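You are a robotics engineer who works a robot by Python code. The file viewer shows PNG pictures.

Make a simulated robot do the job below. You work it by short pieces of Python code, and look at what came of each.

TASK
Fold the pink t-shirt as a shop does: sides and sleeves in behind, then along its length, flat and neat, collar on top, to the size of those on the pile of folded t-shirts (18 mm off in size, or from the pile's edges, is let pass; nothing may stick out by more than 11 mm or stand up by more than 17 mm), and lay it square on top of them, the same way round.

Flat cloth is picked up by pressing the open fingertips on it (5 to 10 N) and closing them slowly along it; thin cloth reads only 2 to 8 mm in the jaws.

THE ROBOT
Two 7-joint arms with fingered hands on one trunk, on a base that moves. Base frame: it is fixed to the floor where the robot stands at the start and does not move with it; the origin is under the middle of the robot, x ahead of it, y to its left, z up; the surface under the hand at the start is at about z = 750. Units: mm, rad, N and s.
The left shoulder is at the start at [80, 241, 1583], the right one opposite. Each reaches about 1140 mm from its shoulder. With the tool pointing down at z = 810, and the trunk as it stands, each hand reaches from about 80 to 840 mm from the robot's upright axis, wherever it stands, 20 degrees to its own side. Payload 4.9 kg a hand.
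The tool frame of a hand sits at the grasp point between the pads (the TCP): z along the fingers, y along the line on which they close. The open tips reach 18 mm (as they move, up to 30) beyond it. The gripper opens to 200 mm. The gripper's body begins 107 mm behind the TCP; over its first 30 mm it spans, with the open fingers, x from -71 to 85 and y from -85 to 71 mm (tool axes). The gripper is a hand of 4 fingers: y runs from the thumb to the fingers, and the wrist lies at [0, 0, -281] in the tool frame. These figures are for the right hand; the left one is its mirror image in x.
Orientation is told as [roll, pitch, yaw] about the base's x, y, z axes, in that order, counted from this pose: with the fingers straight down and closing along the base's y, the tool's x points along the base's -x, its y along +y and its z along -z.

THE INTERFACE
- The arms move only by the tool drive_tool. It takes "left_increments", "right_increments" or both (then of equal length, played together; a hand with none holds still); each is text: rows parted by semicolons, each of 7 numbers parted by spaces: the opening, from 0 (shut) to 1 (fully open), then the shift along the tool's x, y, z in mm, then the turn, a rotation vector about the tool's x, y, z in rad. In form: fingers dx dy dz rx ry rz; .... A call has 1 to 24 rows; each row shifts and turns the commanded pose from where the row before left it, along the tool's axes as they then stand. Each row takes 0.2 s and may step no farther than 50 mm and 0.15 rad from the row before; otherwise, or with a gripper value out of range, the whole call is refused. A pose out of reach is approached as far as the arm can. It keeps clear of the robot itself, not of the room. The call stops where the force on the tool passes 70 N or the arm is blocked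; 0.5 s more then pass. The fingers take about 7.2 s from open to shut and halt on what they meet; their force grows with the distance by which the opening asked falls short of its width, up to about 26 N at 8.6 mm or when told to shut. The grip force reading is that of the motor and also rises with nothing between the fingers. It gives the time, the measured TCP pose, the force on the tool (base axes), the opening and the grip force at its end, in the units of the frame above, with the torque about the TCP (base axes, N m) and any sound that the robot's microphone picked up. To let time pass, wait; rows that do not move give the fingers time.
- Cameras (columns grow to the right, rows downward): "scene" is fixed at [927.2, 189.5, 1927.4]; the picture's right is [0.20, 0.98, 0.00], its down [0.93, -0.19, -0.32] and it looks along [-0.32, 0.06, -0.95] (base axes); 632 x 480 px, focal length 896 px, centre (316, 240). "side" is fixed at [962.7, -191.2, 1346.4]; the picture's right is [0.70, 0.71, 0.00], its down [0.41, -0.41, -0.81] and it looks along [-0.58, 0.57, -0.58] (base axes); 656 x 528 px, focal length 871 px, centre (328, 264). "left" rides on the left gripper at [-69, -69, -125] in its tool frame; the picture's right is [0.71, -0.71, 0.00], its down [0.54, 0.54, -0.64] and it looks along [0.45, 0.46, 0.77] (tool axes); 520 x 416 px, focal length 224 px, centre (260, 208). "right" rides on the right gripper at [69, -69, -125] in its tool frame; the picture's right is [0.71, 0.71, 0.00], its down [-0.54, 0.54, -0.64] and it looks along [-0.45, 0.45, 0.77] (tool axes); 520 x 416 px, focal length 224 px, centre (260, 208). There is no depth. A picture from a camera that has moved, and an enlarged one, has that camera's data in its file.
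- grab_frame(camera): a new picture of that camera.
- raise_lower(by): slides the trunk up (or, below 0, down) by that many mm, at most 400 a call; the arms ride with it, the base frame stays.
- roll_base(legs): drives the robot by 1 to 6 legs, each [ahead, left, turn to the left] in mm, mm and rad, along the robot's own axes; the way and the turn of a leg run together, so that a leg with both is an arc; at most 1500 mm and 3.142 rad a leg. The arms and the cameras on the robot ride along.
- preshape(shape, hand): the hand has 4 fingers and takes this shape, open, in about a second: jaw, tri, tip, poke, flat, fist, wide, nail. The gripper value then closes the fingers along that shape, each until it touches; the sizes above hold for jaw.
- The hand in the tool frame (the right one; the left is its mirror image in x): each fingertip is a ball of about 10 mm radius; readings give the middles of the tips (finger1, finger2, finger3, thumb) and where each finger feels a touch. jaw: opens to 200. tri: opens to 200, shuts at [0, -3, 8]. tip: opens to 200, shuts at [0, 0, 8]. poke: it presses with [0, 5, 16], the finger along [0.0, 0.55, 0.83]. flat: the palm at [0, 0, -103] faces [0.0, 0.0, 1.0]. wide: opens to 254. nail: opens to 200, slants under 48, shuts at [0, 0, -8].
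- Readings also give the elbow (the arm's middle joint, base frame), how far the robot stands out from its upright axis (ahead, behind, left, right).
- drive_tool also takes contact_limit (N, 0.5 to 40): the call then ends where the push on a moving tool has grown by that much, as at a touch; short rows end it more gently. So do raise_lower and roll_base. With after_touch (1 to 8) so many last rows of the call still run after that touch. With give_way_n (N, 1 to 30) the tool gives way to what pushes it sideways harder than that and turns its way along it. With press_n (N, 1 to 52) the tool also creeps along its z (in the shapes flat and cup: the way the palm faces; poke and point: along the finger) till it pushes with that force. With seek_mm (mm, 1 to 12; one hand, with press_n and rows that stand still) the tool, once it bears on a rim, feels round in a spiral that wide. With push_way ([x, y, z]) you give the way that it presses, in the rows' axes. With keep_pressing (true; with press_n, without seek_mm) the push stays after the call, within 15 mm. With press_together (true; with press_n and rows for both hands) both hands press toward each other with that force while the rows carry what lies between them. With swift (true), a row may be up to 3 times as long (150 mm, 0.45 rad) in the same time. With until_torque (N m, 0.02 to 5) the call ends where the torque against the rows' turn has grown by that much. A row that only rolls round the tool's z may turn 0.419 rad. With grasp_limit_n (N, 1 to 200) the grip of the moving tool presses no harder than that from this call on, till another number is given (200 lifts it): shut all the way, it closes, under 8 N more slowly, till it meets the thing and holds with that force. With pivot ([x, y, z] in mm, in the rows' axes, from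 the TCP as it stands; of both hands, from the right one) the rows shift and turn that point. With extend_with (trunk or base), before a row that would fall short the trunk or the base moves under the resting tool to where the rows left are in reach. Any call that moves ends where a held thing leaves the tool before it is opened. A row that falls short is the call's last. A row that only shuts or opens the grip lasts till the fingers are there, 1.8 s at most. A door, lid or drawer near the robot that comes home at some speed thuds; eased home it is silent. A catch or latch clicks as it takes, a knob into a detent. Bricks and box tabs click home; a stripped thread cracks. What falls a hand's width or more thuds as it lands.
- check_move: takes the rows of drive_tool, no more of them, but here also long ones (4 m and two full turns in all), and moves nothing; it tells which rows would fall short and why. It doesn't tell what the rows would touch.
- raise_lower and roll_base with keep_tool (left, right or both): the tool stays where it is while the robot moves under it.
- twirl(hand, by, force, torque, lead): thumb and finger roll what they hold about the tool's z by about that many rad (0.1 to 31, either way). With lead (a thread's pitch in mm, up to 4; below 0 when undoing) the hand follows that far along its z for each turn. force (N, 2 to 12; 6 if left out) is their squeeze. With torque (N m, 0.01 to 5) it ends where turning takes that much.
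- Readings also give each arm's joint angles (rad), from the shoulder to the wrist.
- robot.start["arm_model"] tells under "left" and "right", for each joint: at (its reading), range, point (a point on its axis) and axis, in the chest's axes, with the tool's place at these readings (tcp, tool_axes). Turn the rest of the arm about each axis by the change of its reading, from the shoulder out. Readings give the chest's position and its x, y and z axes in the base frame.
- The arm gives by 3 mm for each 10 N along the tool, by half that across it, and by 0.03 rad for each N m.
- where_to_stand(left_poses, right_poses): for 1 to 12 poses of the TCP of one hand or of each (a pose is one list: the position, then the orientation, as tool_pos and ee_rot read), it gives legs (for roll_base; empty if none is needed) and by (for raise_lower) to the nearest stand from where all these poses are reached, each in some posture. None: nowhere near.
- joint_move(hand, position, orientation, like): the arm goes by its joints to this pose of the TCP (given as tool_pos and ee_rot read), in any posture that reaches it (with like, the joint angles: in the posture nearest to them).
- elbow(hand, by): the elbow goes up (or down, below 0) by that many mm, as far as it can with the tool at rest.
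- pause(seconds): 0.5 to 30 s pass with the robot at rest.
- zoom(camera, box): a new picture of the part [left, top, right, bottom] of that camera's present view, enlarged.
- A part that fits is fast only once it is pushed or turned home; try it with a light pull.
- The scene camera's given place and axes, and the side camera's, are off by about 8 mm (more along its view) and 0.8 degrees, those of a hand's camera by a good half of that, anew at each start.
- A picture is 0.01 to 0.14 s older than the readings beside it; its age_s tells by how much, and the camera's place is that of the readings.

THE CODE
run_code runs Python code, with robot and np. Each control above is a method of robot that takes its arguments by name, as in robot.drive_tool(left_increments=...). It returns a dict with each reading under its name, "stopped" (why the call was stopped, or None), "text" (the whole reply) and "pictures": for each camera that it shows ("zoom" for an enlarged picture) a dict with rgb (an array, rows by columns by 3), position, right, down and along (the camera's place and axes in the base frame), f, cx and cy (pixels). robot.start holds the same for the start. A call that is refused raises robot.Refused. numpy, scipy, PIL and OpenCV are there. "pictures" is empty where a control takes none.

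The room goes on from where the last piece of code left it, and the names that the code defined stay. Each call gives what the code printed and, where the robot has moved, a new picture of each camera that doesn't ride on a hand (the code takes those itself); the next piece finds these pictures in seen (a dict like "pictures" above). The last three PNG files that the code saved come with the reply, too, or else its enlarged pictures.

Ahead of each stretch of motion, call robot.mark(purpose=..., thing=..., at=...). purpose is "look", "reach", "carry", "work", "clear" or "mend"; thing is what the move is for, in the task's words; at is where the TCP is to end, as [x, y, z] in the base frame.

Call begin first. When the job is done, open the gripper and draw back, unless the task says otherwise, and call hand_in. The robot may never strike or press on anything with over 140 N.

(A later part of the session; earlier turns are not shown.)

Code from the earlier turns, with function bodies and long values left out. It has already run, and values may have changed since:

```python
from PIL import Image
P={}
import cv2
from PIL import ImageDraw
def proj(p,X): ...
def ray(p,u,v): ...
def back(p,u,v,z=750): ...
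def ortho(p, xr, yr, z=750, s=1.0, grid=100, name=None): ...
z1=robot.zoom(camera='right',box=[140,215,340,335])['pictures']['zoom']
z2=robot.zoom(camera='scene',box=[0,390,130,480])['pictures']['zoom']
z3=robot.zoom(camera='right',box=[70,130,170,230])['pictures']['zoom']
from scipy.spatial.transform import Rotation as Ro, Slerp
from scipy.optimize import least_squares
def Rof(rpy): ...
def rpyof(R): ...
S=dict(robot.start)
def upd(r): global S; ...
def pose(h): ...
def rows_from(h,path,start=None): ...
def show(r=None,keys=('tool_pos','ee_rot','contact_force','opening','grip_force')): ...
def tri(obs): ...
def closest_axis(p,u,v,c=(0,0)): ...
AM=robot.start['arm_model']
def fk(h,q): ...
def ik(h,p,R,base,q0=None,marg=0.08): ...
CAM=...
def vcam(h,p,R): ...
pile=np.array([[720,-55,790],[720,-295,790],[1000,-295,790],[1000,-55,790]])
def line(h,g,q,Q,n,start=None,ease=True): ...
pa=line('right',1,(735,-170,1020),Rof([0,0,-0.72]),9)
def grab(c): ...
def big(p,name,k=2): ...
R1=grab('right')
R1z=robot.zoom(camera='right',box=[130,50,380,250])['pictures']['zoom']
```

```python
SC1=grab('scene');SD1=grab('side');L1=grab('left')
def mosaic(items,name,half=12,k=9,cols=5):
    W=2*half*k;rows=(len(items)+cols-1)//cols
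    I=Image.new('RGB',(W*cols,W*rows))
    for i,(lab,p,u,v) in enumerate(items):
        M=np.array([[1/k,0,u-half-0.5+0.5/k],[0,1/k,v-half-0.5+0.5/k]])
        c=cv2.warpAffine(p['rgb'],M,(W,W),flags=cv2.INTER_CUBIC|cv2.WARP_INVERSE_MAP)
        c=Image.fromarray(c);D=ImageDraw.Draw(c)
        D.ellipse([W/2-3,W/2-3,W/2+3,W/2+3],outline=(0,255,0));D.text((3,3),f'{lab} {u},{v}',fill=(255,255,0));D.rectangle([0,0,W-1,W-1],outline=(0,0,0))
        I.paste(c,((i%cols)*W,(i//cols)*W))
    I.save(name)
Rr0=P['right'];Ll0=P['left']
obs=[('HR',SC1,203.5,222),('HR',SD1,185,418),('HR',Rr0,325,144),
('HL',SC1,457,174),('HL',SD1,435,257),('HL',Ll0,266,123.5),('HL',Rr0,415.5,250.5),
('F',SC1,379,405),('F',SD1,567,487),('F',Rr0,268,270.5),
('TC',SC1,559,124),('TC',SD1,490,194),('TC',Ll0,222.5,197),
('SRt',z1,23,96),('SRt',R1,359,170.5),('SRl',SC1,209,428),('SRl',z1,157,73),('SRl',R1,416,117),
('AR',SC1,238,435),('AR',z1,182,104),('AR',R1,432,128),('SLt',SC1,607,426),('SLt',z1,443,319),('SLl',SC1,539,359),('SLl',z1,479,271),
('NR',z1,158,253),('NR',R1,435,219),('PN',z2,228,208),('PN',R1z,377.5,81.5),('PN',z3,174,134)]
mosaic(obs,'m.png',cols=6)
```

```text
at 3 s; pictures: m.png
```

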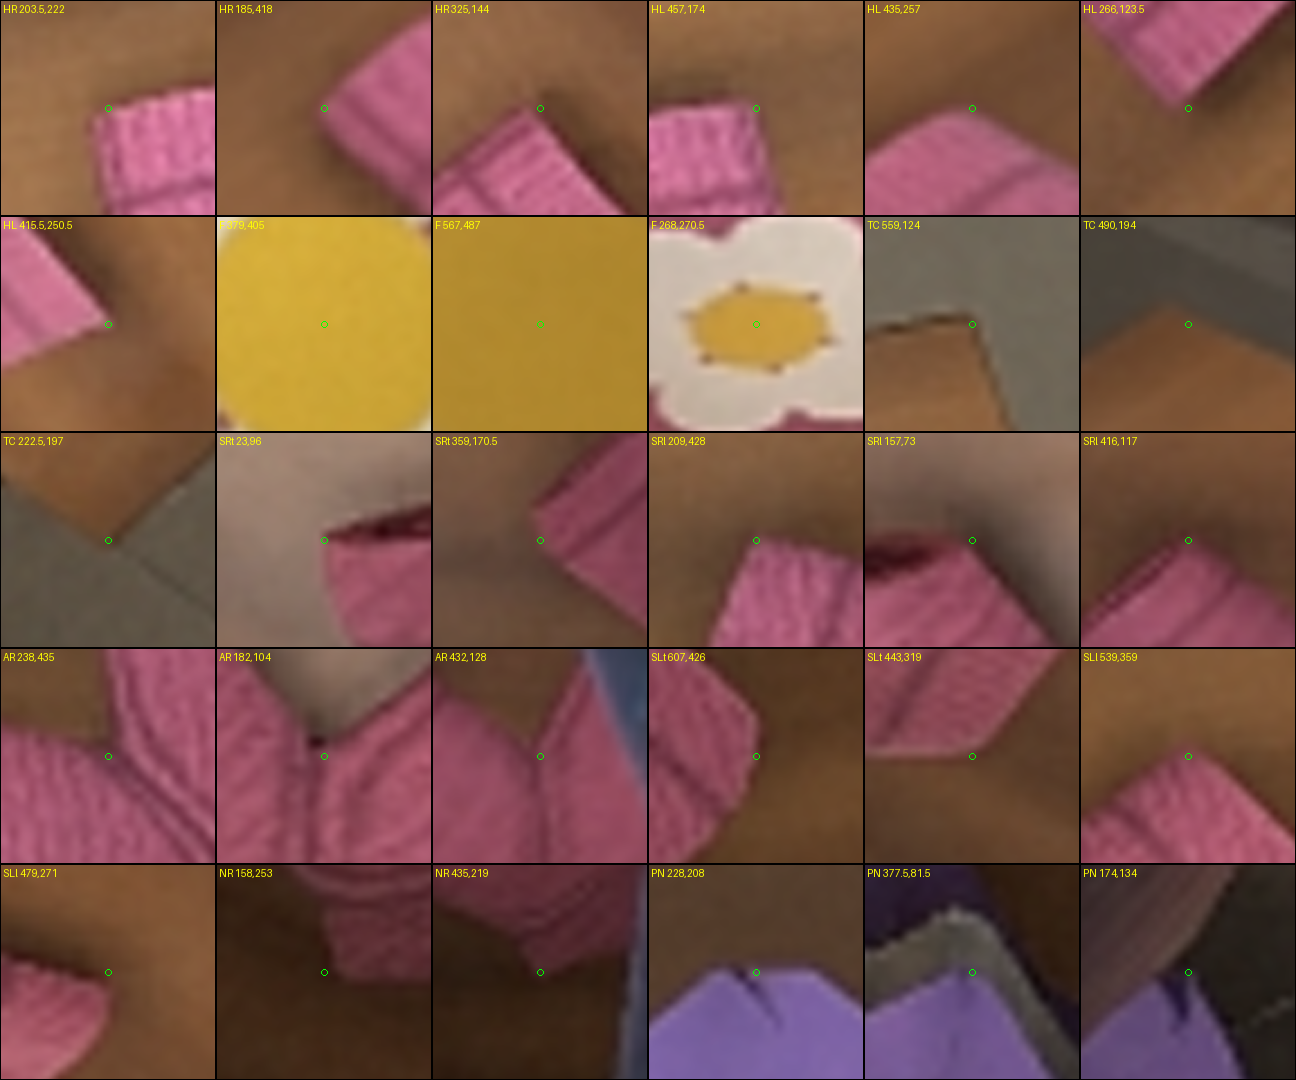

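```python
def cen(p,u,v,h=30):
    a=p['rgb'][int(v-h):int(v+h),int(u-h):int(u+h)].astype(int)
    m=(a[...,0]-a[...,2]>85)&(a[...,1]-a[...,2]>65)&(a[...,1]>110)
    yy,xx=np.nonzero(m);return xx.mean()+int(u-h)+.5,yy.mean()+int(v-h)+.5
print(cen(SC1,379,405,22),cen(SD1,567,487,30),cen(Rr0,268,270,12))
obs=[('HR',SC1,202,222.7),('HR',SD1,184.2,418.5),('HR',Rr0,323.7,143.8),
('HL',SC1,456.5,173),('HL',SD1,434,256.5),('HL',Ll0,264.8,123.8),('HL',Rr0,415.8,250.5),
('F',SC1,*cen(SC1,379,405,22)),('F',SD1,*cen(SD1,567,487,30)),('F',Rr0,*cen(Rr0,268,270,12)),
('TC',SC1,559,122.8),('TC',SD1,488,191.8),('TC',Ll0,222.5,197.8),
('SRt',z1,22.8,96),('SRt',R1,358,169),('SRl',SC1,208.8,427.8),('SRl',z1,156,73),('SRl',R1,416,117),
('AR',SC1,239,435),('AR',z1,181.5,103),('AR',R1,432,128),('SLt',SC1,607.5,424),('SLt',z1,443,319),('SLl',SC1,539,358),('SLl',z1,479.5,272.5),
('NR',z1,159.8,253.8),('NR',R1,434.8,219.2),('PN',z2,227,208),('PN',R1z,376.5,81.5),('PN',z3,173,134)]
def tips(st,h):
    p=np.array(st[h+'_tool_pos']);R=Rof(st[h+'_ee_rot']);return [p+R@np.array(t) for t in st[h+'_fingertips']]
items=[];TP=[]
for cam,pp,st in [('sc',P['scene'],robot.start),('sd',P['side'],robot.start),('L',Ll0,robot.start),('R',Rr0,robot.start)]:
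    for h in('left','right'):
        if cam=='L' and h=='right' or cam=='R' and h=='left': continue
        for i,X in enumerate(tips(st,h)):
            uv,zc=proj(pp,X)
            if zc>0 and 5<uv[0]<pp['rgb'].shape[1]-5 and 5<uv[1]<pp['rgb'].shape[0]-5:
                TP.append((cam,pp,h,i,X,uv,10*pp['f']/zc))
W=240;cols=5;I=Image.new('RGB',(W*cols,W*((len(TP)+cols-1)//cols)))
for j,(cam,pp,h,i,X,uv,rad) in enumerate(TP):
    half=40;k=W/2/half;u,v=uv
    M=np.array([[1/k,0,u-half-0.5+0.5/k],[0,1/k,v-half-0.5+0.5/k]])
    c=Image.fromarray(cv2.warpAffine(pp['rgb'],M,(W,W),flags=cv2.INTER_CUBIC|cv2.WARP_INVERSE_MAP));D=ImageDraw.Draw(c)
    d=X-pp['position'];d/=np.linalg.norm(d);a=np.cross(d,[0,1,0.3]);a/=np.linalg.norm(a);b=np.cross(d,a)
    ring=proj(pp,np.array([X+10*(np.cos(t)*a+np.sin(t)*b) for t in np.linspace(0,6.29,40)]))[0]
    D.line([tuple((q-uv)*k+W/2) for q in ring],fill=(0,255,0));D.text((3,3),f'{j} {cam} {h} {i} {u:.0f},{v:.0f}',fill=(255,255,0))
    I.paste(c,((j%cols)*W,(j//cols)*W))
I.save('m.png')
```

```text
(np.float64(379.21264367816093), np.float64(405.23419540229884)) (np.float64(567.243288590604), np.float64(487.1384228187919)) (np.float64(268.4655172413793), np.float64(270.95977011494256))
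at 3 s; pictures: m.png
```

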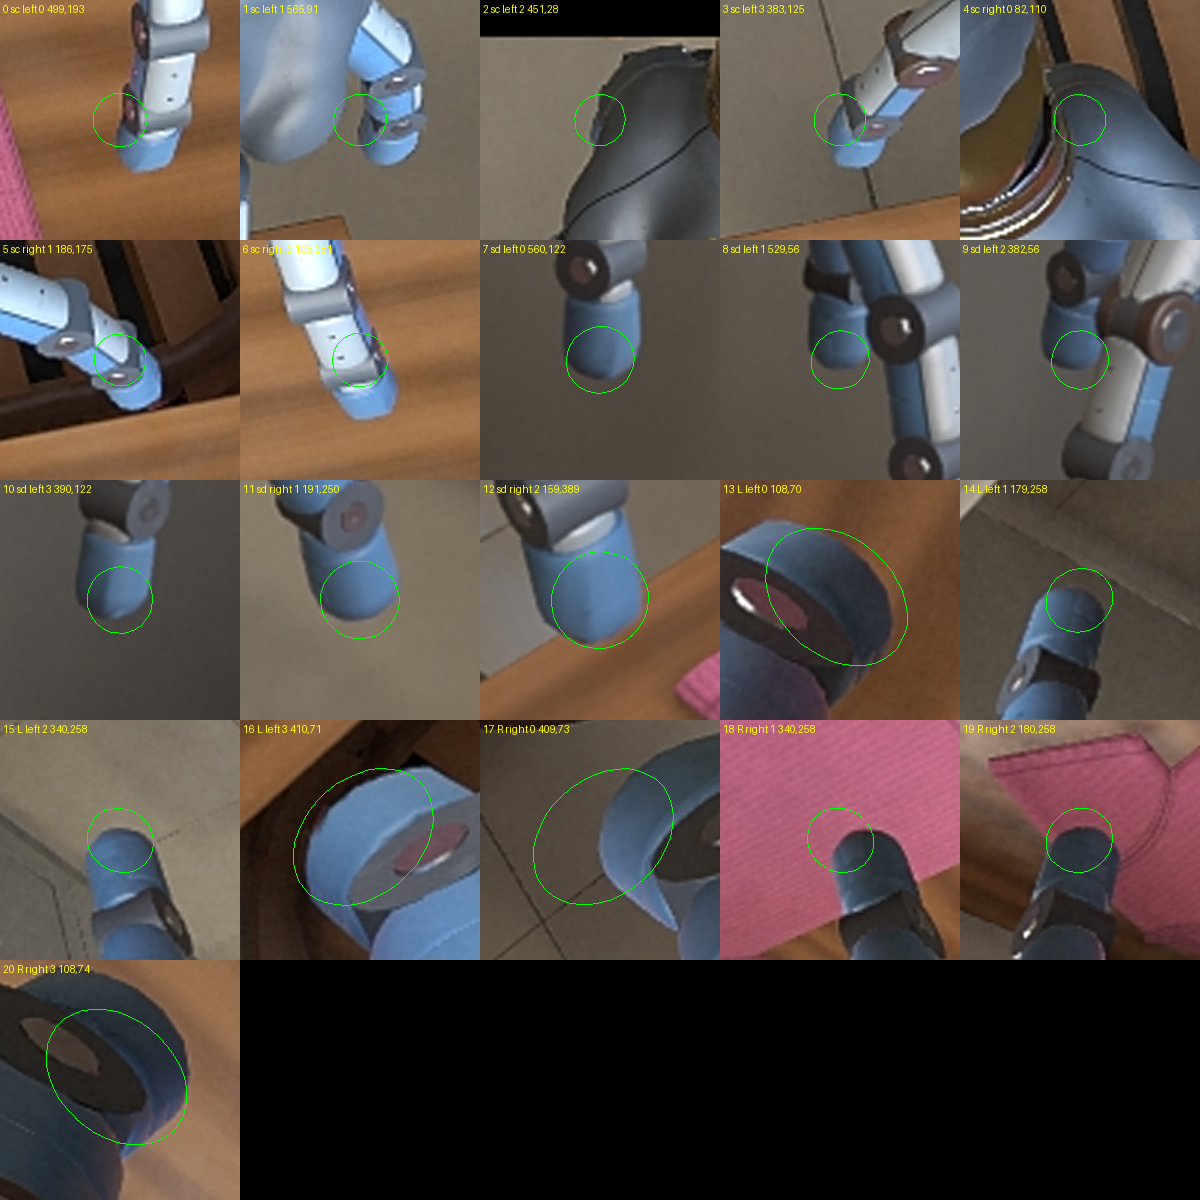

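```python
off={0:(9,8.7),1:(9.7,7),3:(5.5,8),5:(5.3,8.7),6:(3,11),7:(.3,-4.7),8:(-1,-6.3),9:(-3,-6.3),10:(-2.7,-4.7),11:(-1,-6),12:(-3,-2),
13:(-4.5,2),14:(-3.3,6.6),15:(.3,6.6),16:(3,1),17:(20,4),18:(9.3,7),19:(1.3,6.3),20:(1.5,-4)}
for p in (SC1,P['scene'],z2): p['cam']='scene'
for p in (SD1,P['side']): p['cam']='side'
for p in (Ll0,L1): p['cam']='left'
for p in (Rr0,R1,R1z,z1,z3): p['cam']='right'
CN=['scene','side','left','right']
def corr(p,c):
    B=np.stack([p['right'],p['down'],p['along']],1);U,_,Vt=np.linalg.svd(B);B=U@Vt
    B2=B@Ro.from_rotvec(c[3:]).as_matrix();q=dict(p)
    q['position']=p['position']+B@c[:3];q['right'],q['down'],q['along']=B2.T
    return q
CP={n:np.zeros(6) for n in CN}
def bundle(obs,zprior,extra=None):
    names=sorted({o[0] for o in obs});X0=[]
    for n in names:
        o=[(a[1],a[2],a[3]) for a in obs if a[0]==n]
        X0.append(tri(o)[0] if len(o)>1 else back(*o[0]))
    def f(x):
        C={n:x[6*i:6*i+6]*[1,1,1,.001,.001,.001] for i,n in enumerate(CN)};dz,dr,zt=x[24:27];X=x[27:].reshape(-1,3);r=[]
        for n,p,u,v in obs:
            uv,zc=proj(corr(p,C[p['cam']]),X[names.index(n)]);r+=list((uv-[u,v])/np.hypot(0.6,0.8*p['f']/zc))
        for j,o in off.items():
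            cam,pp,h,i,T,uv,rad=TP[j];tc=np.array(robot.start[h+'_tool_pos']);rr=(T-tc)*[1,1,0];rr/=np.linalg.norm(rr)
            r+=list((proj(corr(pp,C[pp['cam']]),T+[0,0,dz]+dr*rr)[0]-uv-o)/(0.15*rad))
        for n in CN:
            s=1 if n in('scene','side') else .55
            r+=list(C[n]/(s*np.array([5,5,8,.008,.008,.008])))
        for n,h in zprior.items(): r.append((X[names.index(n)][2]-zt-h)/1.5)
        r.append((zt-750)/5)
        if extra: r+=extra(C,zt)
        return np.array(r)
    s=least_squares(f,np.r_[np.zeros(26),750,np.ravel(X0)],loss='soft_l1')
    for i,n in enumerate(CN): CP[n]=s.x[6*i:6*i+6]*[1,1,1,.001,.001,.001];print(n,s.x[6*i:6*i+6].round(1))
    print('tip dz,dr,table',s.x[24:27].round(1),'rms',np.sqrt(np.mean(s.fun**2)).round(2))
    return dict(zip(names,s.x[27:].reshape(-1,3).round(1)))
zp={'TC':0,'HR':3,'HL':3,'F':5,'SRt':3,'SRl':3,'AR':3,'SLt':3,'SLl':3,'NR':3}
PT=bundle(obs,zp);print(PT)
def fix(p): return corr(p,CP[p['cam']])
def grab(c):
    p=robot.grab_frame(camera=c)['pictures'][c];p['cam']=c;return p
def zoom(c,box):
    p=robot.zoom(camera=c,box=box)['pictures']['zoom'];p['cam']=c;return p
ortho(fix(R1z),(660,1060),(-360,20),z=PT['PN'][2]+5,s=2.2,grid=50,name='o1.png')
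ortho(fix(Rr0),(400,1080),(-50,680),z=PT['F'][2],s=1.4,grid=50,name='o2.png')
ortho(fix(SC1),(400,1080),(-50,680),z=PT['F'][2],s=1.4,grid=50,name='o3.png')
```

```text
scene [-6.3 -5.4  9.1  6.3 -0.2  1.9]
side [ 2.  -2.8  1.1 -4.2 -0.3  0.6]
left [ 0.8 -0.8 -0.5  4.2  1.5 -0.1]
right [-4.5 -0.5  3.6  2.9 -3.4 -3.9]
tip dz,dr,table [  4.4   1.1 756.6] rms 0.53
{'AR': array([759.9, 116.3, 759.3]), 'F': array([759.7, 299.2, 760.5]), 'HL': array([464.5, 479.7, 759.6]), 'HR': array([466.2, 116.5, 759.8]), 'NR': array([965.8, 241.5, 759.9]), 'PN': array([ 705.5, -110.6,  805.6]), 'SLl': array([742.1, 518.9, 759.8]), 'SLt': array([841.2, 581.4, 760.1]), 'SRl': array([744. ,  80. , 760.6]), 'SRt': array([846. ,  18.9, 759.2]), 'TC': array([417.7, 645.1, 756.8])}
at 3 s; pictures: o1.png, o2.png, o3.png
```

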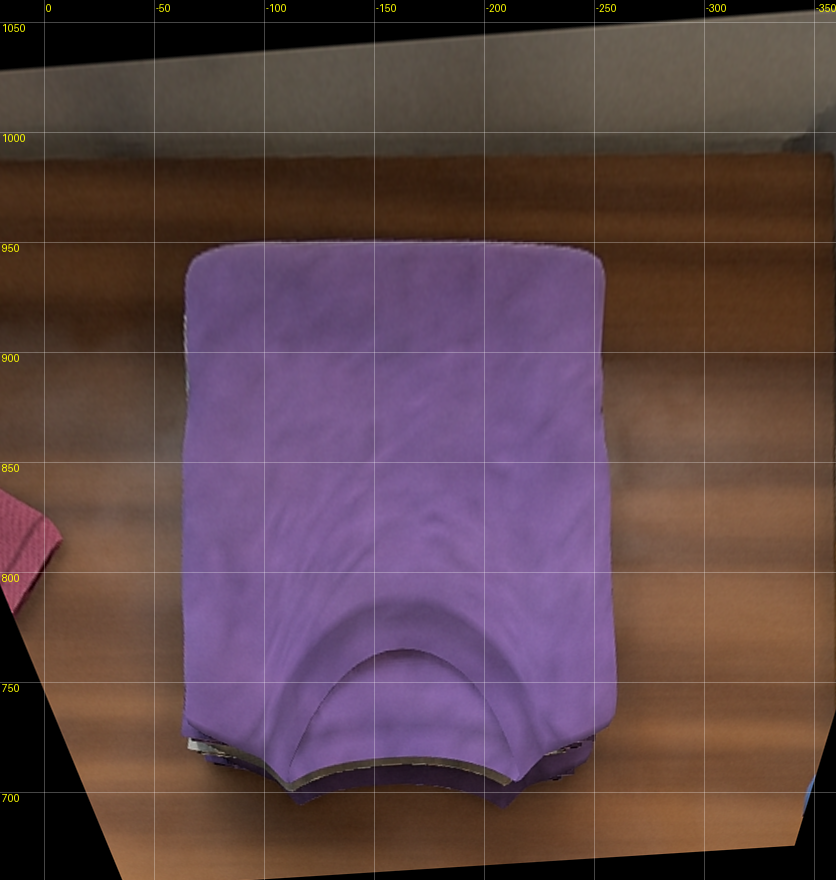

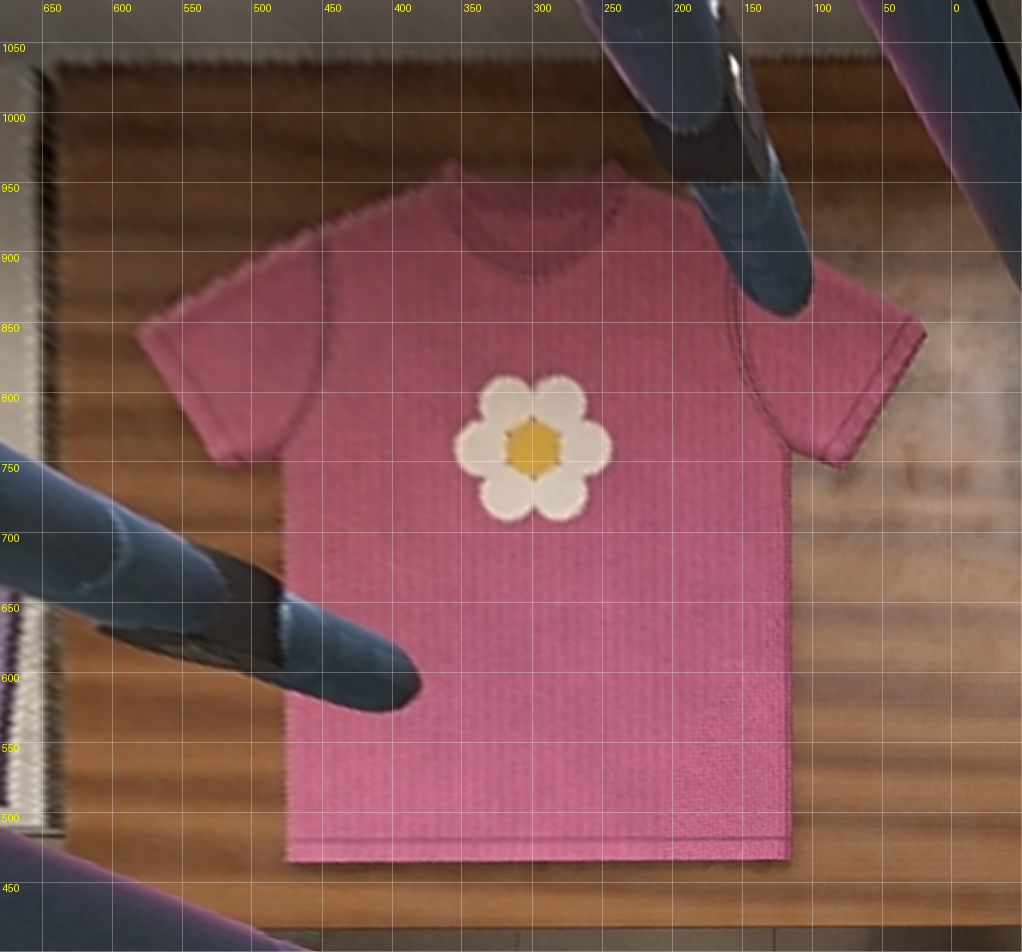

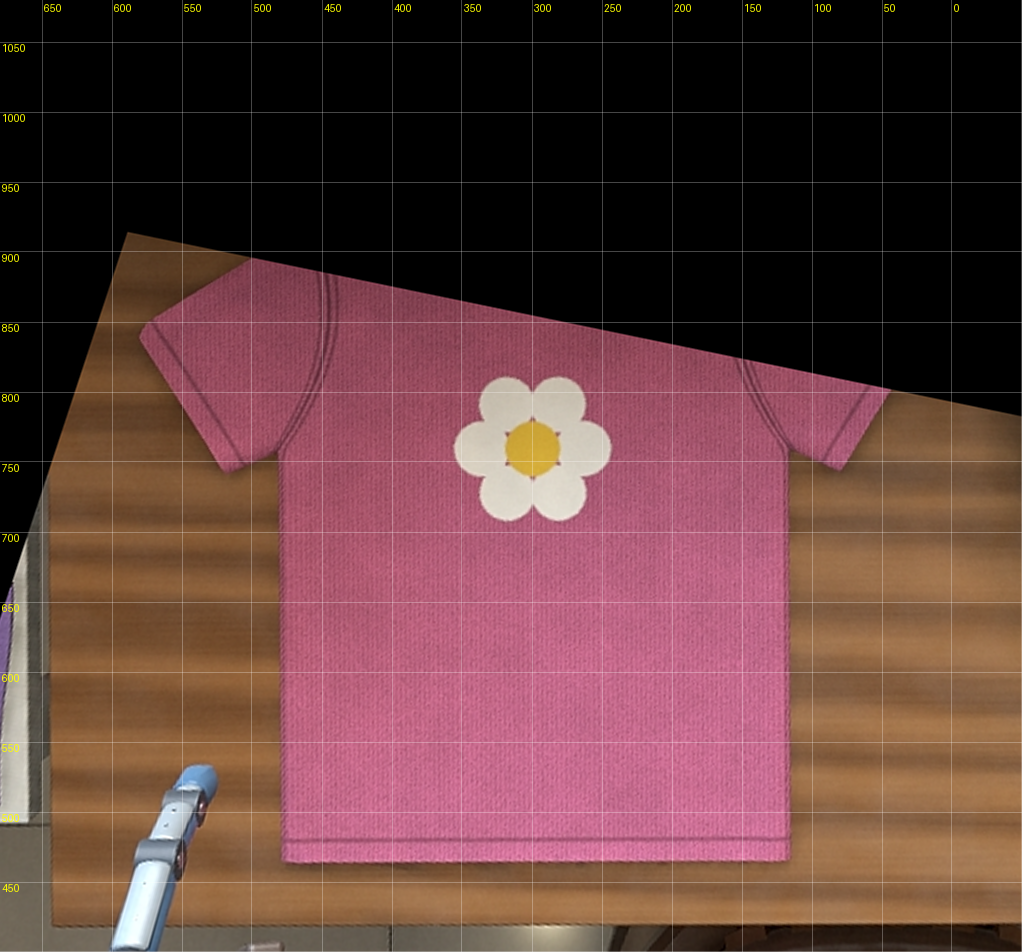

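```python
import itertools,time
def score(base,poses):
    out=[]
    for h,ps in poses:
        q=None
        for p in ps:
            q,e=ik(h,p[:3],Rof(p[3:] if len(p)>3 else [0,0,0]),base,q,marg=0.1);out.append(round(e))
    return out
poses=[('left',[[482,200,765],[482,130,1150,0,-0.15,0],[470,520,775]]),('right',[[925,200,765],[925,130,1150,0,-0.1,0],[913,520,775]])]
t=time.time();res=[]
for bx,by,th,cz in itertools.product([105],[220,280,340],[-0.1,0.05,0.2],[1330,1400,1470]):
    s=score((bx,by,th,cz),poses);res.append((sum(s),(bx,by,th,cz),s))
for r in sorted(res)[:8]: print(r)
print(time.time()-t)
```

```text
(68, (105, 340, 0.2, 1470), [0, 46, 0, 0, 0, 22])
(76, (105, 340, 0.2, 1400), [0, 76, 0, 0, 0, 0])
(79, (105, 340, -0.1, 1330), [0, 45, 0, 0, 0, 34])
(80, (105, 340, 0.05, 1330), [0, 73, 0, 0, 0, 7])
(81, (105, 340, 0.05, 1470), [0, 32, 0, 0, 0, 49])
(88, (105, 340, 0.05, 1400), [0, 62, 0, 0, 0, 26])
(95, (105, 280, 0.2, 1470), [0, 50, 0, 0, 0, 45])
(96, (105, 280, -0.1, 1330), [0, 40, 0, 0, 0, 56])
6.603450059890747
at 3 s; pictures: none, as the robot has not moved
```

```python
poses=[('left',[[482,397,765],[482,490,1150,0,-0.1,0],[470,90,775],[470,360,765]]),('right',[[925,397,765],[925,490,1150,0,-0.05,0],[913,90,775],[820,440,765],[820,130,775]])]
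t=time.time();res=[]
for bx,by,th,cz in itertools.product([105],[200,260,320],[0,0.15,0.3],[1330,1400,1470]):
    s=score((bx,by,th,cz),poses);res.append((sum(s),(bx,by,th,cz),s))
for r in sorted(res)[:10]: print(r)
```

```text
(0, (105, 320, 0.3, 1330), [0, 0, 0, 0, 0, 0, 0, 0, 0])
(6, (105, 200, 0.3, 1330), [0, 6, 0, 0, 0, 0, 0, 0, 0])
(7, (105, 260, 0.3, 1330), [0, 7, 0, 0, 0, 0, 0, 0, 0])
(8, (105, 320, 0.3, 1470), [0, 8, 0, 0, 0, 0, 0, 0, 0])
(9, (105, 320, 0.3, 1400), [0, 9, 0, 0, 0, 0, 0, 0, 0])
(15, (105, 200, 0.3, 1400), [0, 15, 0, 0, 0, 0, 0, 0, 0])
(16, (105, 260, 0.3, 1400), [0, 16, 0, 0, 0, 0, 0, 0, 0])
(17, (105, 260, 0.3, 1470), [0, 15, 0, 0, 2, 0, 0, 0, 0])
(27, (105, 320, 0.15, 1330), [0, 27, 0, 0, 0, 0, 0, 0, 0])
(34, (105, 260, 0.15, 1330), [0, 34, 0, 0, 0, 0, 0, 0, 0])
at 3 s; pictures: none, as the robot has not moved
```

```python
for base in [(105,280,0.35,1413),(105,300,0.38,1413)]: print(score(base,poses))
def arc(x,y,th):
    b=np.array(S['robot x, y, heading']);d=Ro.from_euler('z',-b[2]).as_matrix()[:2,:2]@(np.array([x,y])-b[:2]);t=th-b[2]
    A=np.eye(2) if abs(t)<1e-4 else np.array([[np.sin(t),np.cos(t)-1],[1-np.cos(t),np.sin(t)]])/t
    v=np.linalg.solve(A,d);return [float(v[0]),float(v[1]),float(t)]
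leg=arc(105,290,0.36);print(leg)
robot.mark(purpose='reach',thing='pink t-shirt',at=[925,397,775])
r=upd(robot.roll_base(legs=[leg],keep_tool='left'));print(r['text'])
if not r['stopped']:
    upd(robot.preshape(shape='tip',hand='left'));r=upd(robot.preshape(shape='tip',hand='right'));print(r['text'])
R2=grab('right');big(R2,'r.png')
```

```text
[0, 6, 0, 0, 0, 0, 0, 0, 0]
[0, 0, 0, 0, 0, 0, 0, 0, 0]
[158.96475636911688, 268.41706750445417, 0.361]
time: 9.8
left_tool_pos: [485.5, 475.0, 993.7]
left_ee_rot: [0.002, 0.002, 0.019]
left_contact_force: [0.3, 0.7, -1.0]
left_ft_torque: [-0.14, 0.14, 0.0]
left_opening: 199.9
left_grip_force: 0.0
left_shape: jaw
left_fingertips: [[-109.9, -0.5, 7.7], [0.0, 109.7, 8.2], [109.6, 0.0, 7.8], [0.3, -109.8, 8.1]]
left_joint angles: [-1.733, 1.098, 2.08, 2.1, -0.902, -1.422, 0.67]
left_elbow: [210.0, 173.0, 1362.0]
right_tool_pos: [851.6, 403.6, 1020.6]
right_ee_rot: [-0.003, -0.002, -0.344]
right_contact_force: [0.1, -0.5, -0.2]
right_ft_torque: [0.12, -0.16, 0.16]
right_opening: 199.9
right_grip_force: 0.0
right_shape: jaw
right_fingertips: [[108.9, 0.1, 8.0], [-0.1, 108.9, 8.2], [-108.9, -0.2, 7.9], [-0.9, -109.6, 7.8]]
right_joint angles: [0.586, 0.82, -1.255, 1.403, 0.77, -1.682, -0.202]
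right_elbow: [606.0, 66.0, 1288.0]
trunk travel left (down, up): [-601.0, 239.0]
robot x, y, heading: [107.9, 292.8, 0.379]
stands out: [830.0, 300.0, 330.0, 490.0]
chest position: [112.7, 291.1, 1583.1]
chest axes: [[0.9292, 0.3696, -0.0039], [-0.3696, 0.9292, 0.0017], [0.0042, -0.0001, 1.0]]
time: 11.6
left_tool_pos: [485.2, 474.7, 993.9]
left_ee_rot: [0.002, 0.002, 0.019]
left_contact_force: [0.4, 0.6, -1.0]
left_ft_torque: [-0.09, 0.16, -0.04]
left_opening: 199.7
left_grip_force: 0.0
left_shape: tip
left_fingertips: [[-145.4, 0.6, -12.2], [0.0, 109.7, 8.2], [145.7, 0.3, -13.5], [0.3, -109.8, 8.1]]
left_joint angles: [-1.735, 1.098, 2.08, 2.1, -0.902, -1.422, 0.67]
left_elbow: [210.0, 173.0, 1362.0]
right_tool_pos: [851.3, 403.2, 1020.9]
right_ee_rot: [-0.002, -0.002, -0.344]
right_contact_force: [0.6, -0.8, -0.2]
right_ft_torque: [0.17, -0.03, 0.14]
right_opening: 199.9
right_grip_force: 0.0
right_shape: tip
right_fingertips: [[144.1, -0.2, -12.4], [-0.1, 108.9, 8.2], [-142.5, -0.4, -9.0], [-0.9, -109.6, 7.8]]
right_joint angles: [0.586, 0.82, -1.255, 1.405, 0.77, -1.682, -0.202]
right_elbow: [606.0, 66.0, 1288.0]
trunk travel left (down, up): [-601.0, 239.0]
robot x, y, heading: [107.9, 292.7, 0.379]
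stands out: [860.0, 300.0, 330.0, 490.0]
chest position: [112.2, 290.6, 1583.1]
chest axes: [[0.9292, 0.3696, -0.0035], [-0.3696, 0.9292, 0.0019], [0.004, -0.0005, 1.0]]
at 12 s; pictures: scene, side, r.png
```

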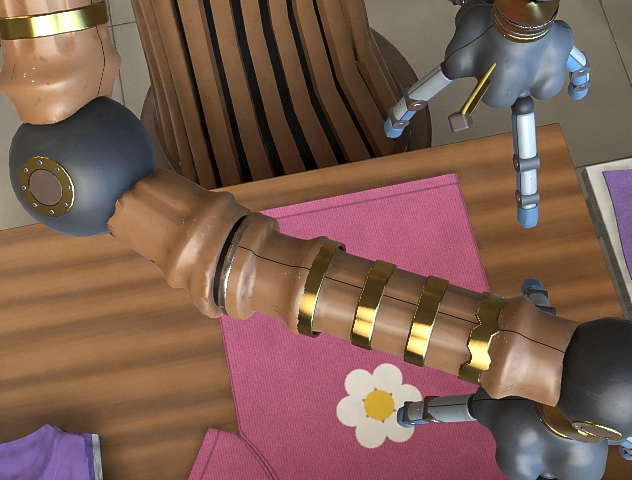

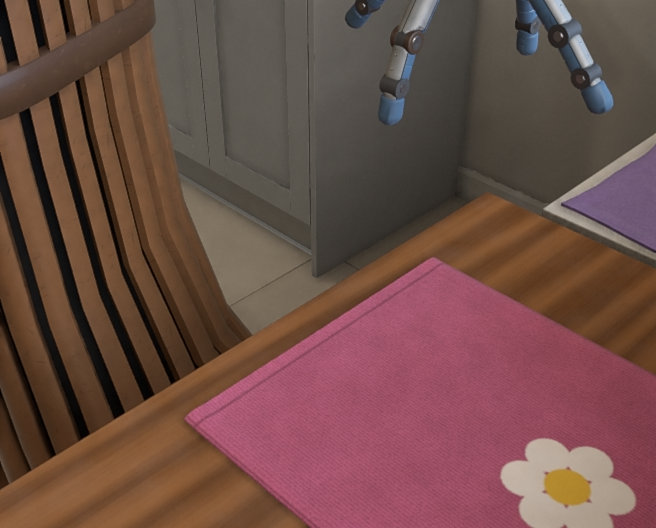

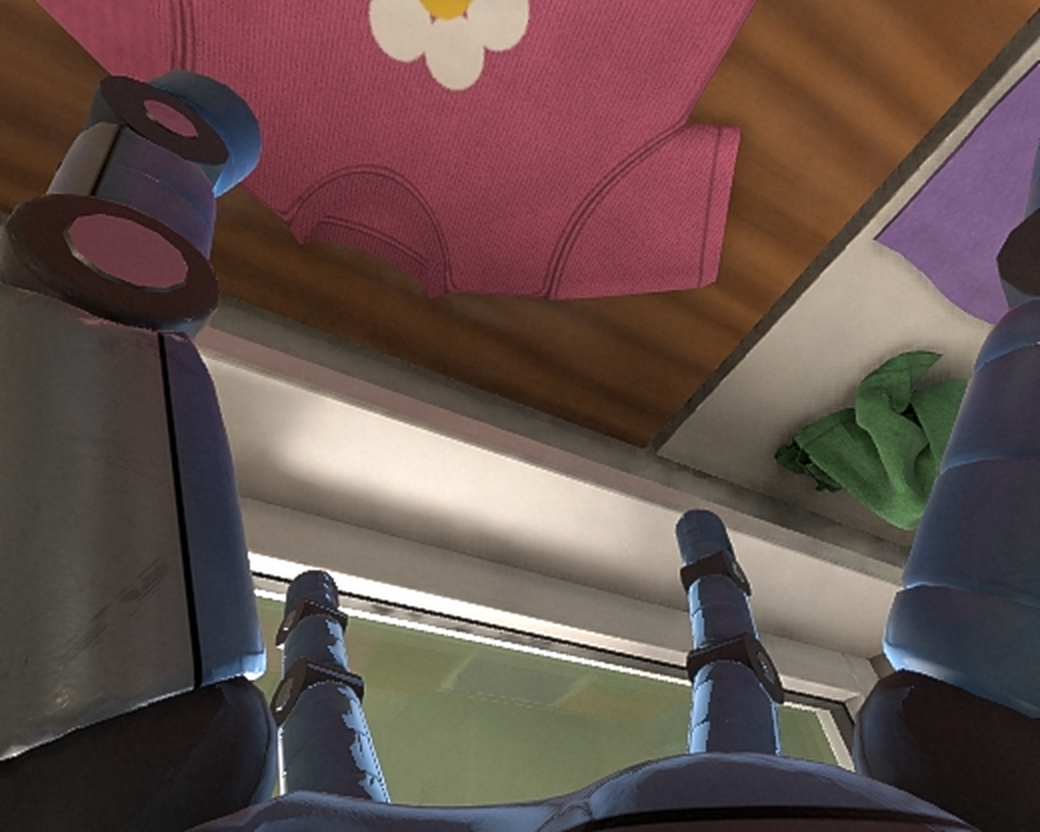

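```python
def xz(obs):
    A=[];b=[]
    for p,u,v in obs:
        p=fix(p);d=ray(p,u/2,v/2);n=np.array([d[2],-d[0]]);n/=np.linalg.norm(n);A.append(n);b.append(n@p['position'][[0,2]])
    return np.linalg.lstsq(np.array(A),np.array(b),rcond=None)[0].round(0)
print('table edge',xz([(R2,520,405),(R1,520,468),(Rr0,430,620)]))
print('sill lower',xz([(R2,520,440),(R1,520,512),(Rr0,430,690)]),'sill upper',xz([(R2,520,462),(R1,520,532),(Rr0,430,712)]))
print('frame',xz([(R2,520,632),(R1,520,700)]))
R2z=zoom('right',[120,10,390,190])
ortho(fix(R2z),(700,1060),(150,650),z=760,s=2.2,grid=50,name='o1.png')
L2=grab('left');ortho(fix(L2),(380,700),(250,700),z=760,s=2.2,grid=50,name='o2.png')
```

```text
table edge [1058.  741.]
sill lower [1003.  861.] sill upper [1003.  885.]
frame [ 992. 1030.]
at 12 s; pictures: o1.png, o2.png
```

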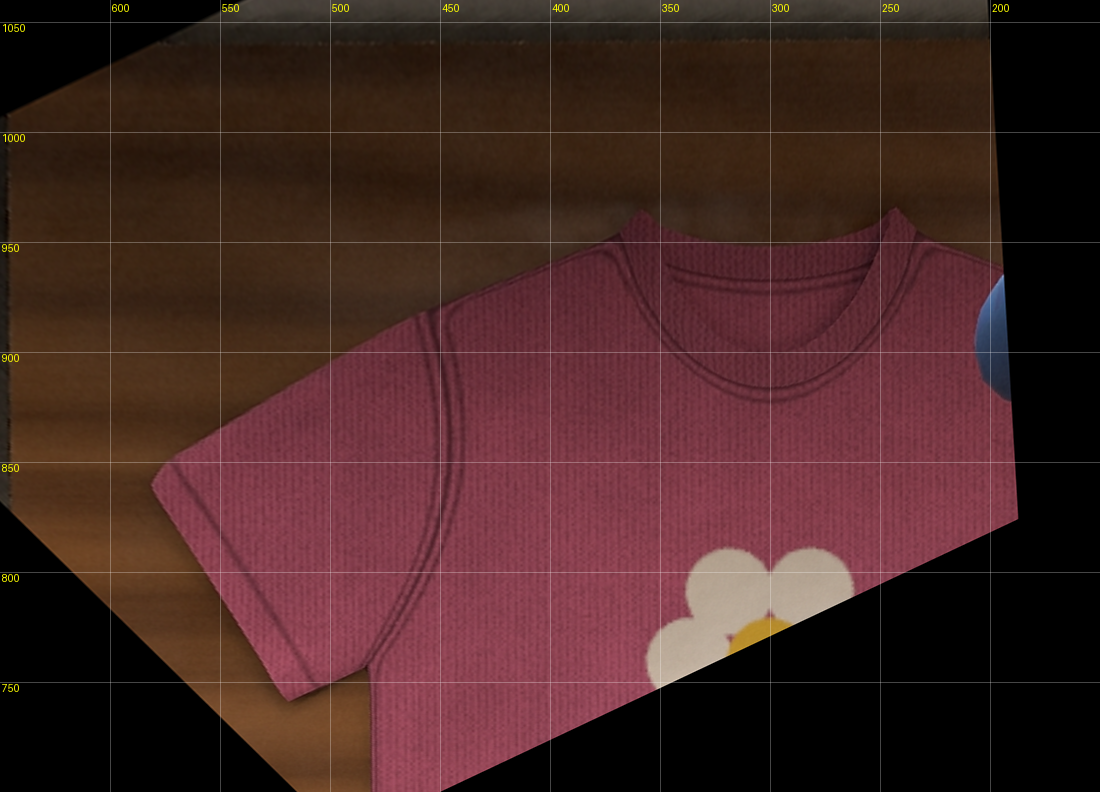

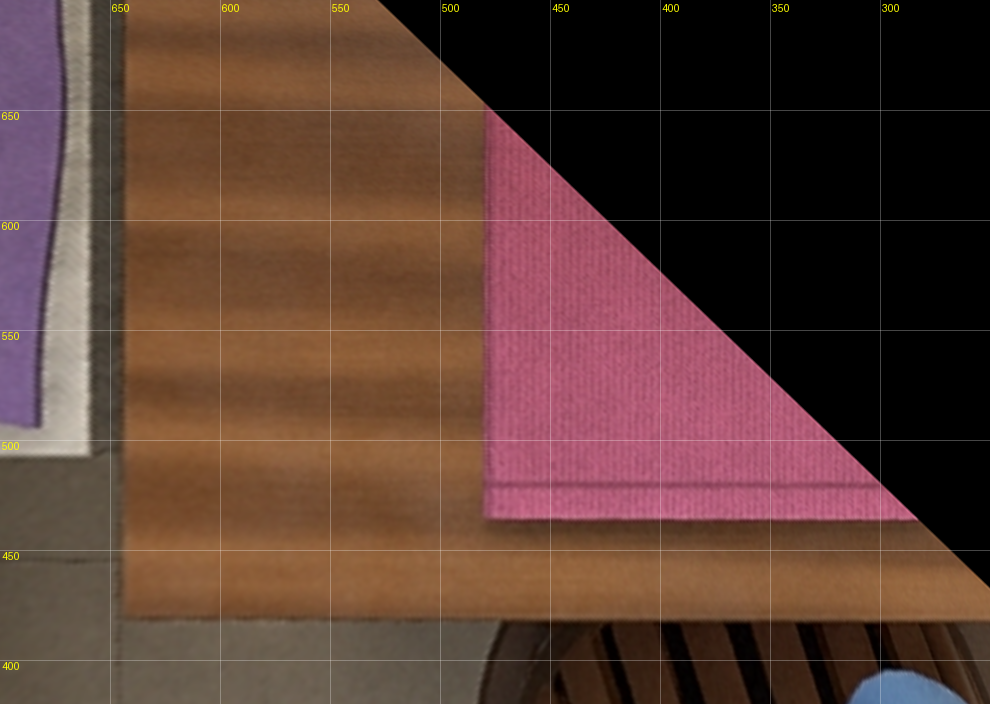

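```python
def angview(p,a0=-60,a1=10,b0=-0.6,b1=1.2,W=380,k=14):
    p=fix(p);A=np.radians(np.arange(a1,a0,-1/k));B=np.linspace(b1,b0,W)
    Ag,Bg=np.meshgrid(A,B,indexing='ij')
    X=p['position']+300*np.stack([np.cos(Ag),Bg,np.sin(Ag)],-1);uv,zc=proj(p,X);uv[zc<1]=-50
    im=cv2.remap(p['rgb'],(uv[...,0]-.5).astype('float32'),(uv[...,1]-.5).astype('float32'),cv2.INTER_CUBIC)
    im=(255*(im/255.)**0.7).astype('uint8')
    I=Image.fromarray(im);D=ImageDraw.Draw(I)
    for a in range(a0,a1,2):
        r=(a1-a)*k;D.line([(0,r),(10,r)],fill=(255,255,0));D.text((12,r-5),str(a),fill=(255,255,0))
    print(p['position'])
    return I
R2w=zoom('right',[110,130,400,362])
I=Image.new('RGB',(380*3,980))
for i,p in enumerate([Rr0,R1,R2w]): I.paste(angview(p),(380*i,0))
I.save('a.png')
```

```text
[ 431.86994375  -56.75817018 1092.62038498]
[ 638.56263107 -180.65732688 1143.34160498]
[ 766.21034117  358.79005778 1143.23581718]
at 12 s; pictures: a.png
```

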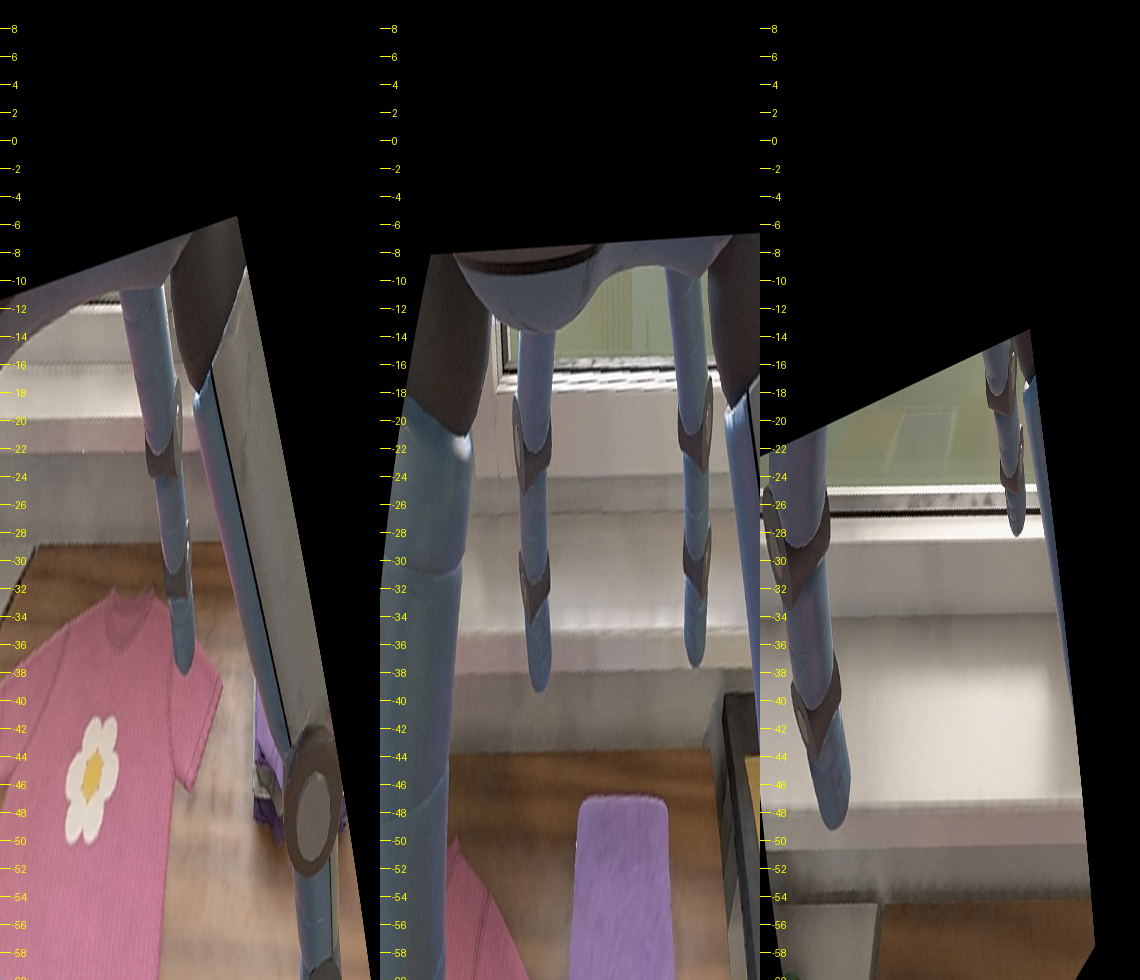

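```python
D0=Rof([0,0,0])
def drive(pl=None,pr=None,check=False,**k):
    a={}
    if pl: a['left_increments']=rows_from('left',pl)
    if pr: a['right_increments']=rows_from('right',pr)
    if check: return robot.check_move(**a)['text']
    r=upd(robot.drive_tool(**a,**k));return r
robot.mark(purpose='reach',thing='pink t-shirt, left fold line at hem and shoulder',at=[870,402,775])
pl=line('left',0.25,(484,400,985),D0,8);pr=line('right',0.25,(822,402,985),D0,8)
print(drive(pl,pr,check=True))
drive(pl,pr);show()
r=upd(robot.raise_lower(by=-170));print(r['text'])
```

```text
every row is in reach
left fingertips at the last pose, as now bent (base frame): [[629.0, 401.0, 999.0], [483.0, 511.0, 977.0], [337.0, 400.0, 998.0], [483.0, 291.0, 978.0]]
right fingertips at the last pose, as now bent (base frame): [[678.0, 403.0, 997.0], [822.0, 512.0, 977.0], [964.0, 403.0, 995.0], [822.0, 293.0, 977.0]]
t 14.5 stopped None base [107.9, 292.7, 0.379] chest [112.1, 290.1, 1583.4]
left tool_pos=[482.7, 400.8, 985.6] ee_rot=[0.002, 0.003, 0.002] contact_force=[0.9, -1.1, -1.0] opening=50.4 grip_force=0.1
right tool_pos=[822.2, 402.4, 985.1] ee_rot=[-0.002, -0.002, -0.003] contact_force=[0.0, -1.1, -1.0] opening=52.4 grip_force=3.7
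time: 17.1
left_tool_pos: [482.8, 400.3, 816.3]
left_ee_rot: [0.002, 0.003, 0.002]
left_contact_force: [-0.3, -0.3, -0.8]
left_ft_torque: [0.13, -0.15, 0.03]
left_opening: 50.5
left_grip_force: 0.1
left_shape: tip
left_fingertips: [[-146.3, 0.1, -12.7], [-0.2, 34.5, 7.7], [145.7, 0.4, -13.6], [-0.5, -35.0, 8.4]]
left_joint angles: [-1.754, 1.288, 2.171, 2.044, -1.011, -1.208, 0.71]
left_elbow: [207.0, 137.0, 1266.0]
right_tool_pos: [822.0, 402.1, 816.2]
right_ee_rot: [0.0, -0.002, -0.003]
right_contact_force: [-0.2, 0.0, -2.3]
right_ft_torque: [-0.03, -0.15, 0.13]
right_opening: 50.0
right_grip_force: 0.0
right_shape: tip
right_fingertips: [[145.8, 0.2, -12.3], [-0.1, 34.8, 7.5], [-143.4, 0.3, -10.2], [-0.5, -35.4, 8.1]]
right_joint angles: [0.637, 0.801, -1.368, 1.438, 0.777, -1.621, -0.49]
right_elbow: [596.0, 53.0, 1108.0]
trunk travel left (down, up): [-431.0, 409.0]
robot x, y, heading: [107.9, 292.7, 0.379]
stands out: [860.0, 300.0, 330.0, 500.0]
chest position: [111.2, 290.2, 1412.9]
chest axes: [[0.9292, 0.3696, -0.0032], [-0.3695, 0.9292, 0.0021], [0.0037, -0.0008, 1.0]]
at 17 s; pictures: scene, side
```

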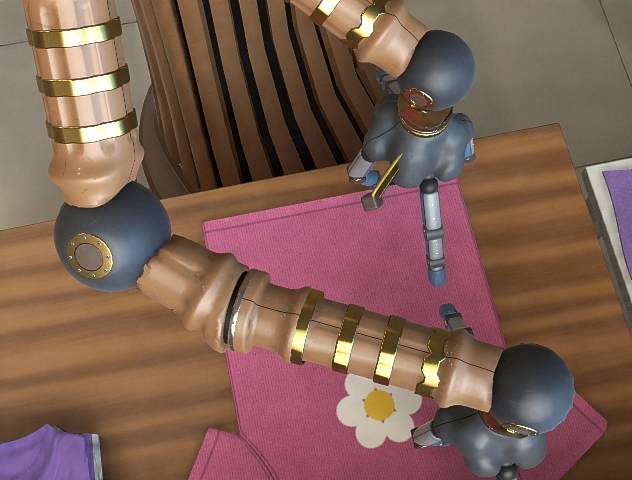

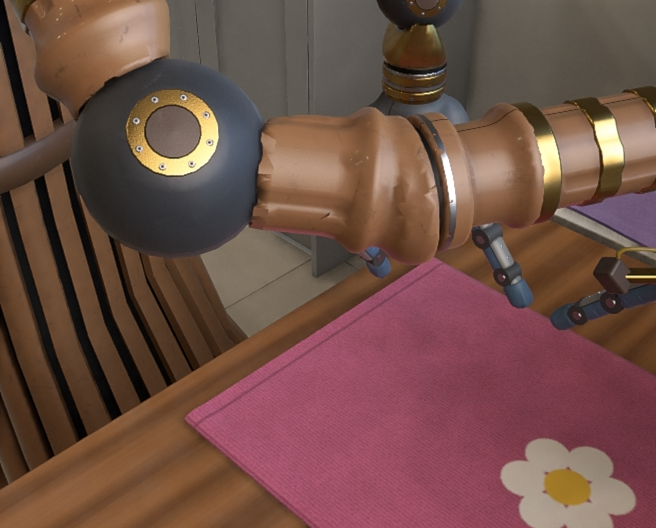

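```python
R3=grab('right');L3=grab('left')
I=Image.new('RGB',(1560,624));I.paste(Image.fromarray(L3['rgb']).resize((780,624),Image.LANCZOS),(0,0));I.paste(Image.fromarray(R3['rgb']).resize((780,624),Image.LANCZOS),(780,0));I.save('h.png')
def wp(g,L): return [(g,np.array(p[:3],float),Rof(p[3:] if len(p)>3 else [0,0,0])) for p in L]
for ys in (480,):
    L=[(484,400,775),(439,400,830),(439,400,960),(439,440,1060),(439,ys,1150),(439,ys-100,1055),(439,ys-200,965),(439,ys-300,870),(439,ys-360,815),(439,ys-410,782)]
    pl=wp(0.25,L);pr=wp(0.25,[(x+386,y,z) for x,y,z in L])
    print(drive(pl,pr,check=True))
```

```text
left hand would fall short: row 3, 4, 5, 6 (row 3: the arm would meet the robot's body; short by 70.0 mm and 0.0 rad; another posture of the arm reaches the last pose; with extend_with the robot looks for a place from which the rows are in reach)
right hand would fall short: row 6 (row 6: the arm would meet the other arm; short by 36.0 mm and 0.0 rad; another posture of the arm reaches the last pose; with extend_with the robot looks for a place from which the rows are in reach)
left fingertips at the last pose, as now bent (base frame): [[585.0, 70.0, 796.0], [439.0, 104.0, 774.0], [293.0, 70.0, 795.0], [439.0, 35.0, 774.0]]
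right fingertips at the last pose, as now bent (base frame): [[680.0, 70.0, 794.0], [826.0, 106.0, 773.0], [969.0, 71.0, 791.0], [826.0, 36.0, 773.0]]
at 17 s; pictures: scene, side, h.png
```

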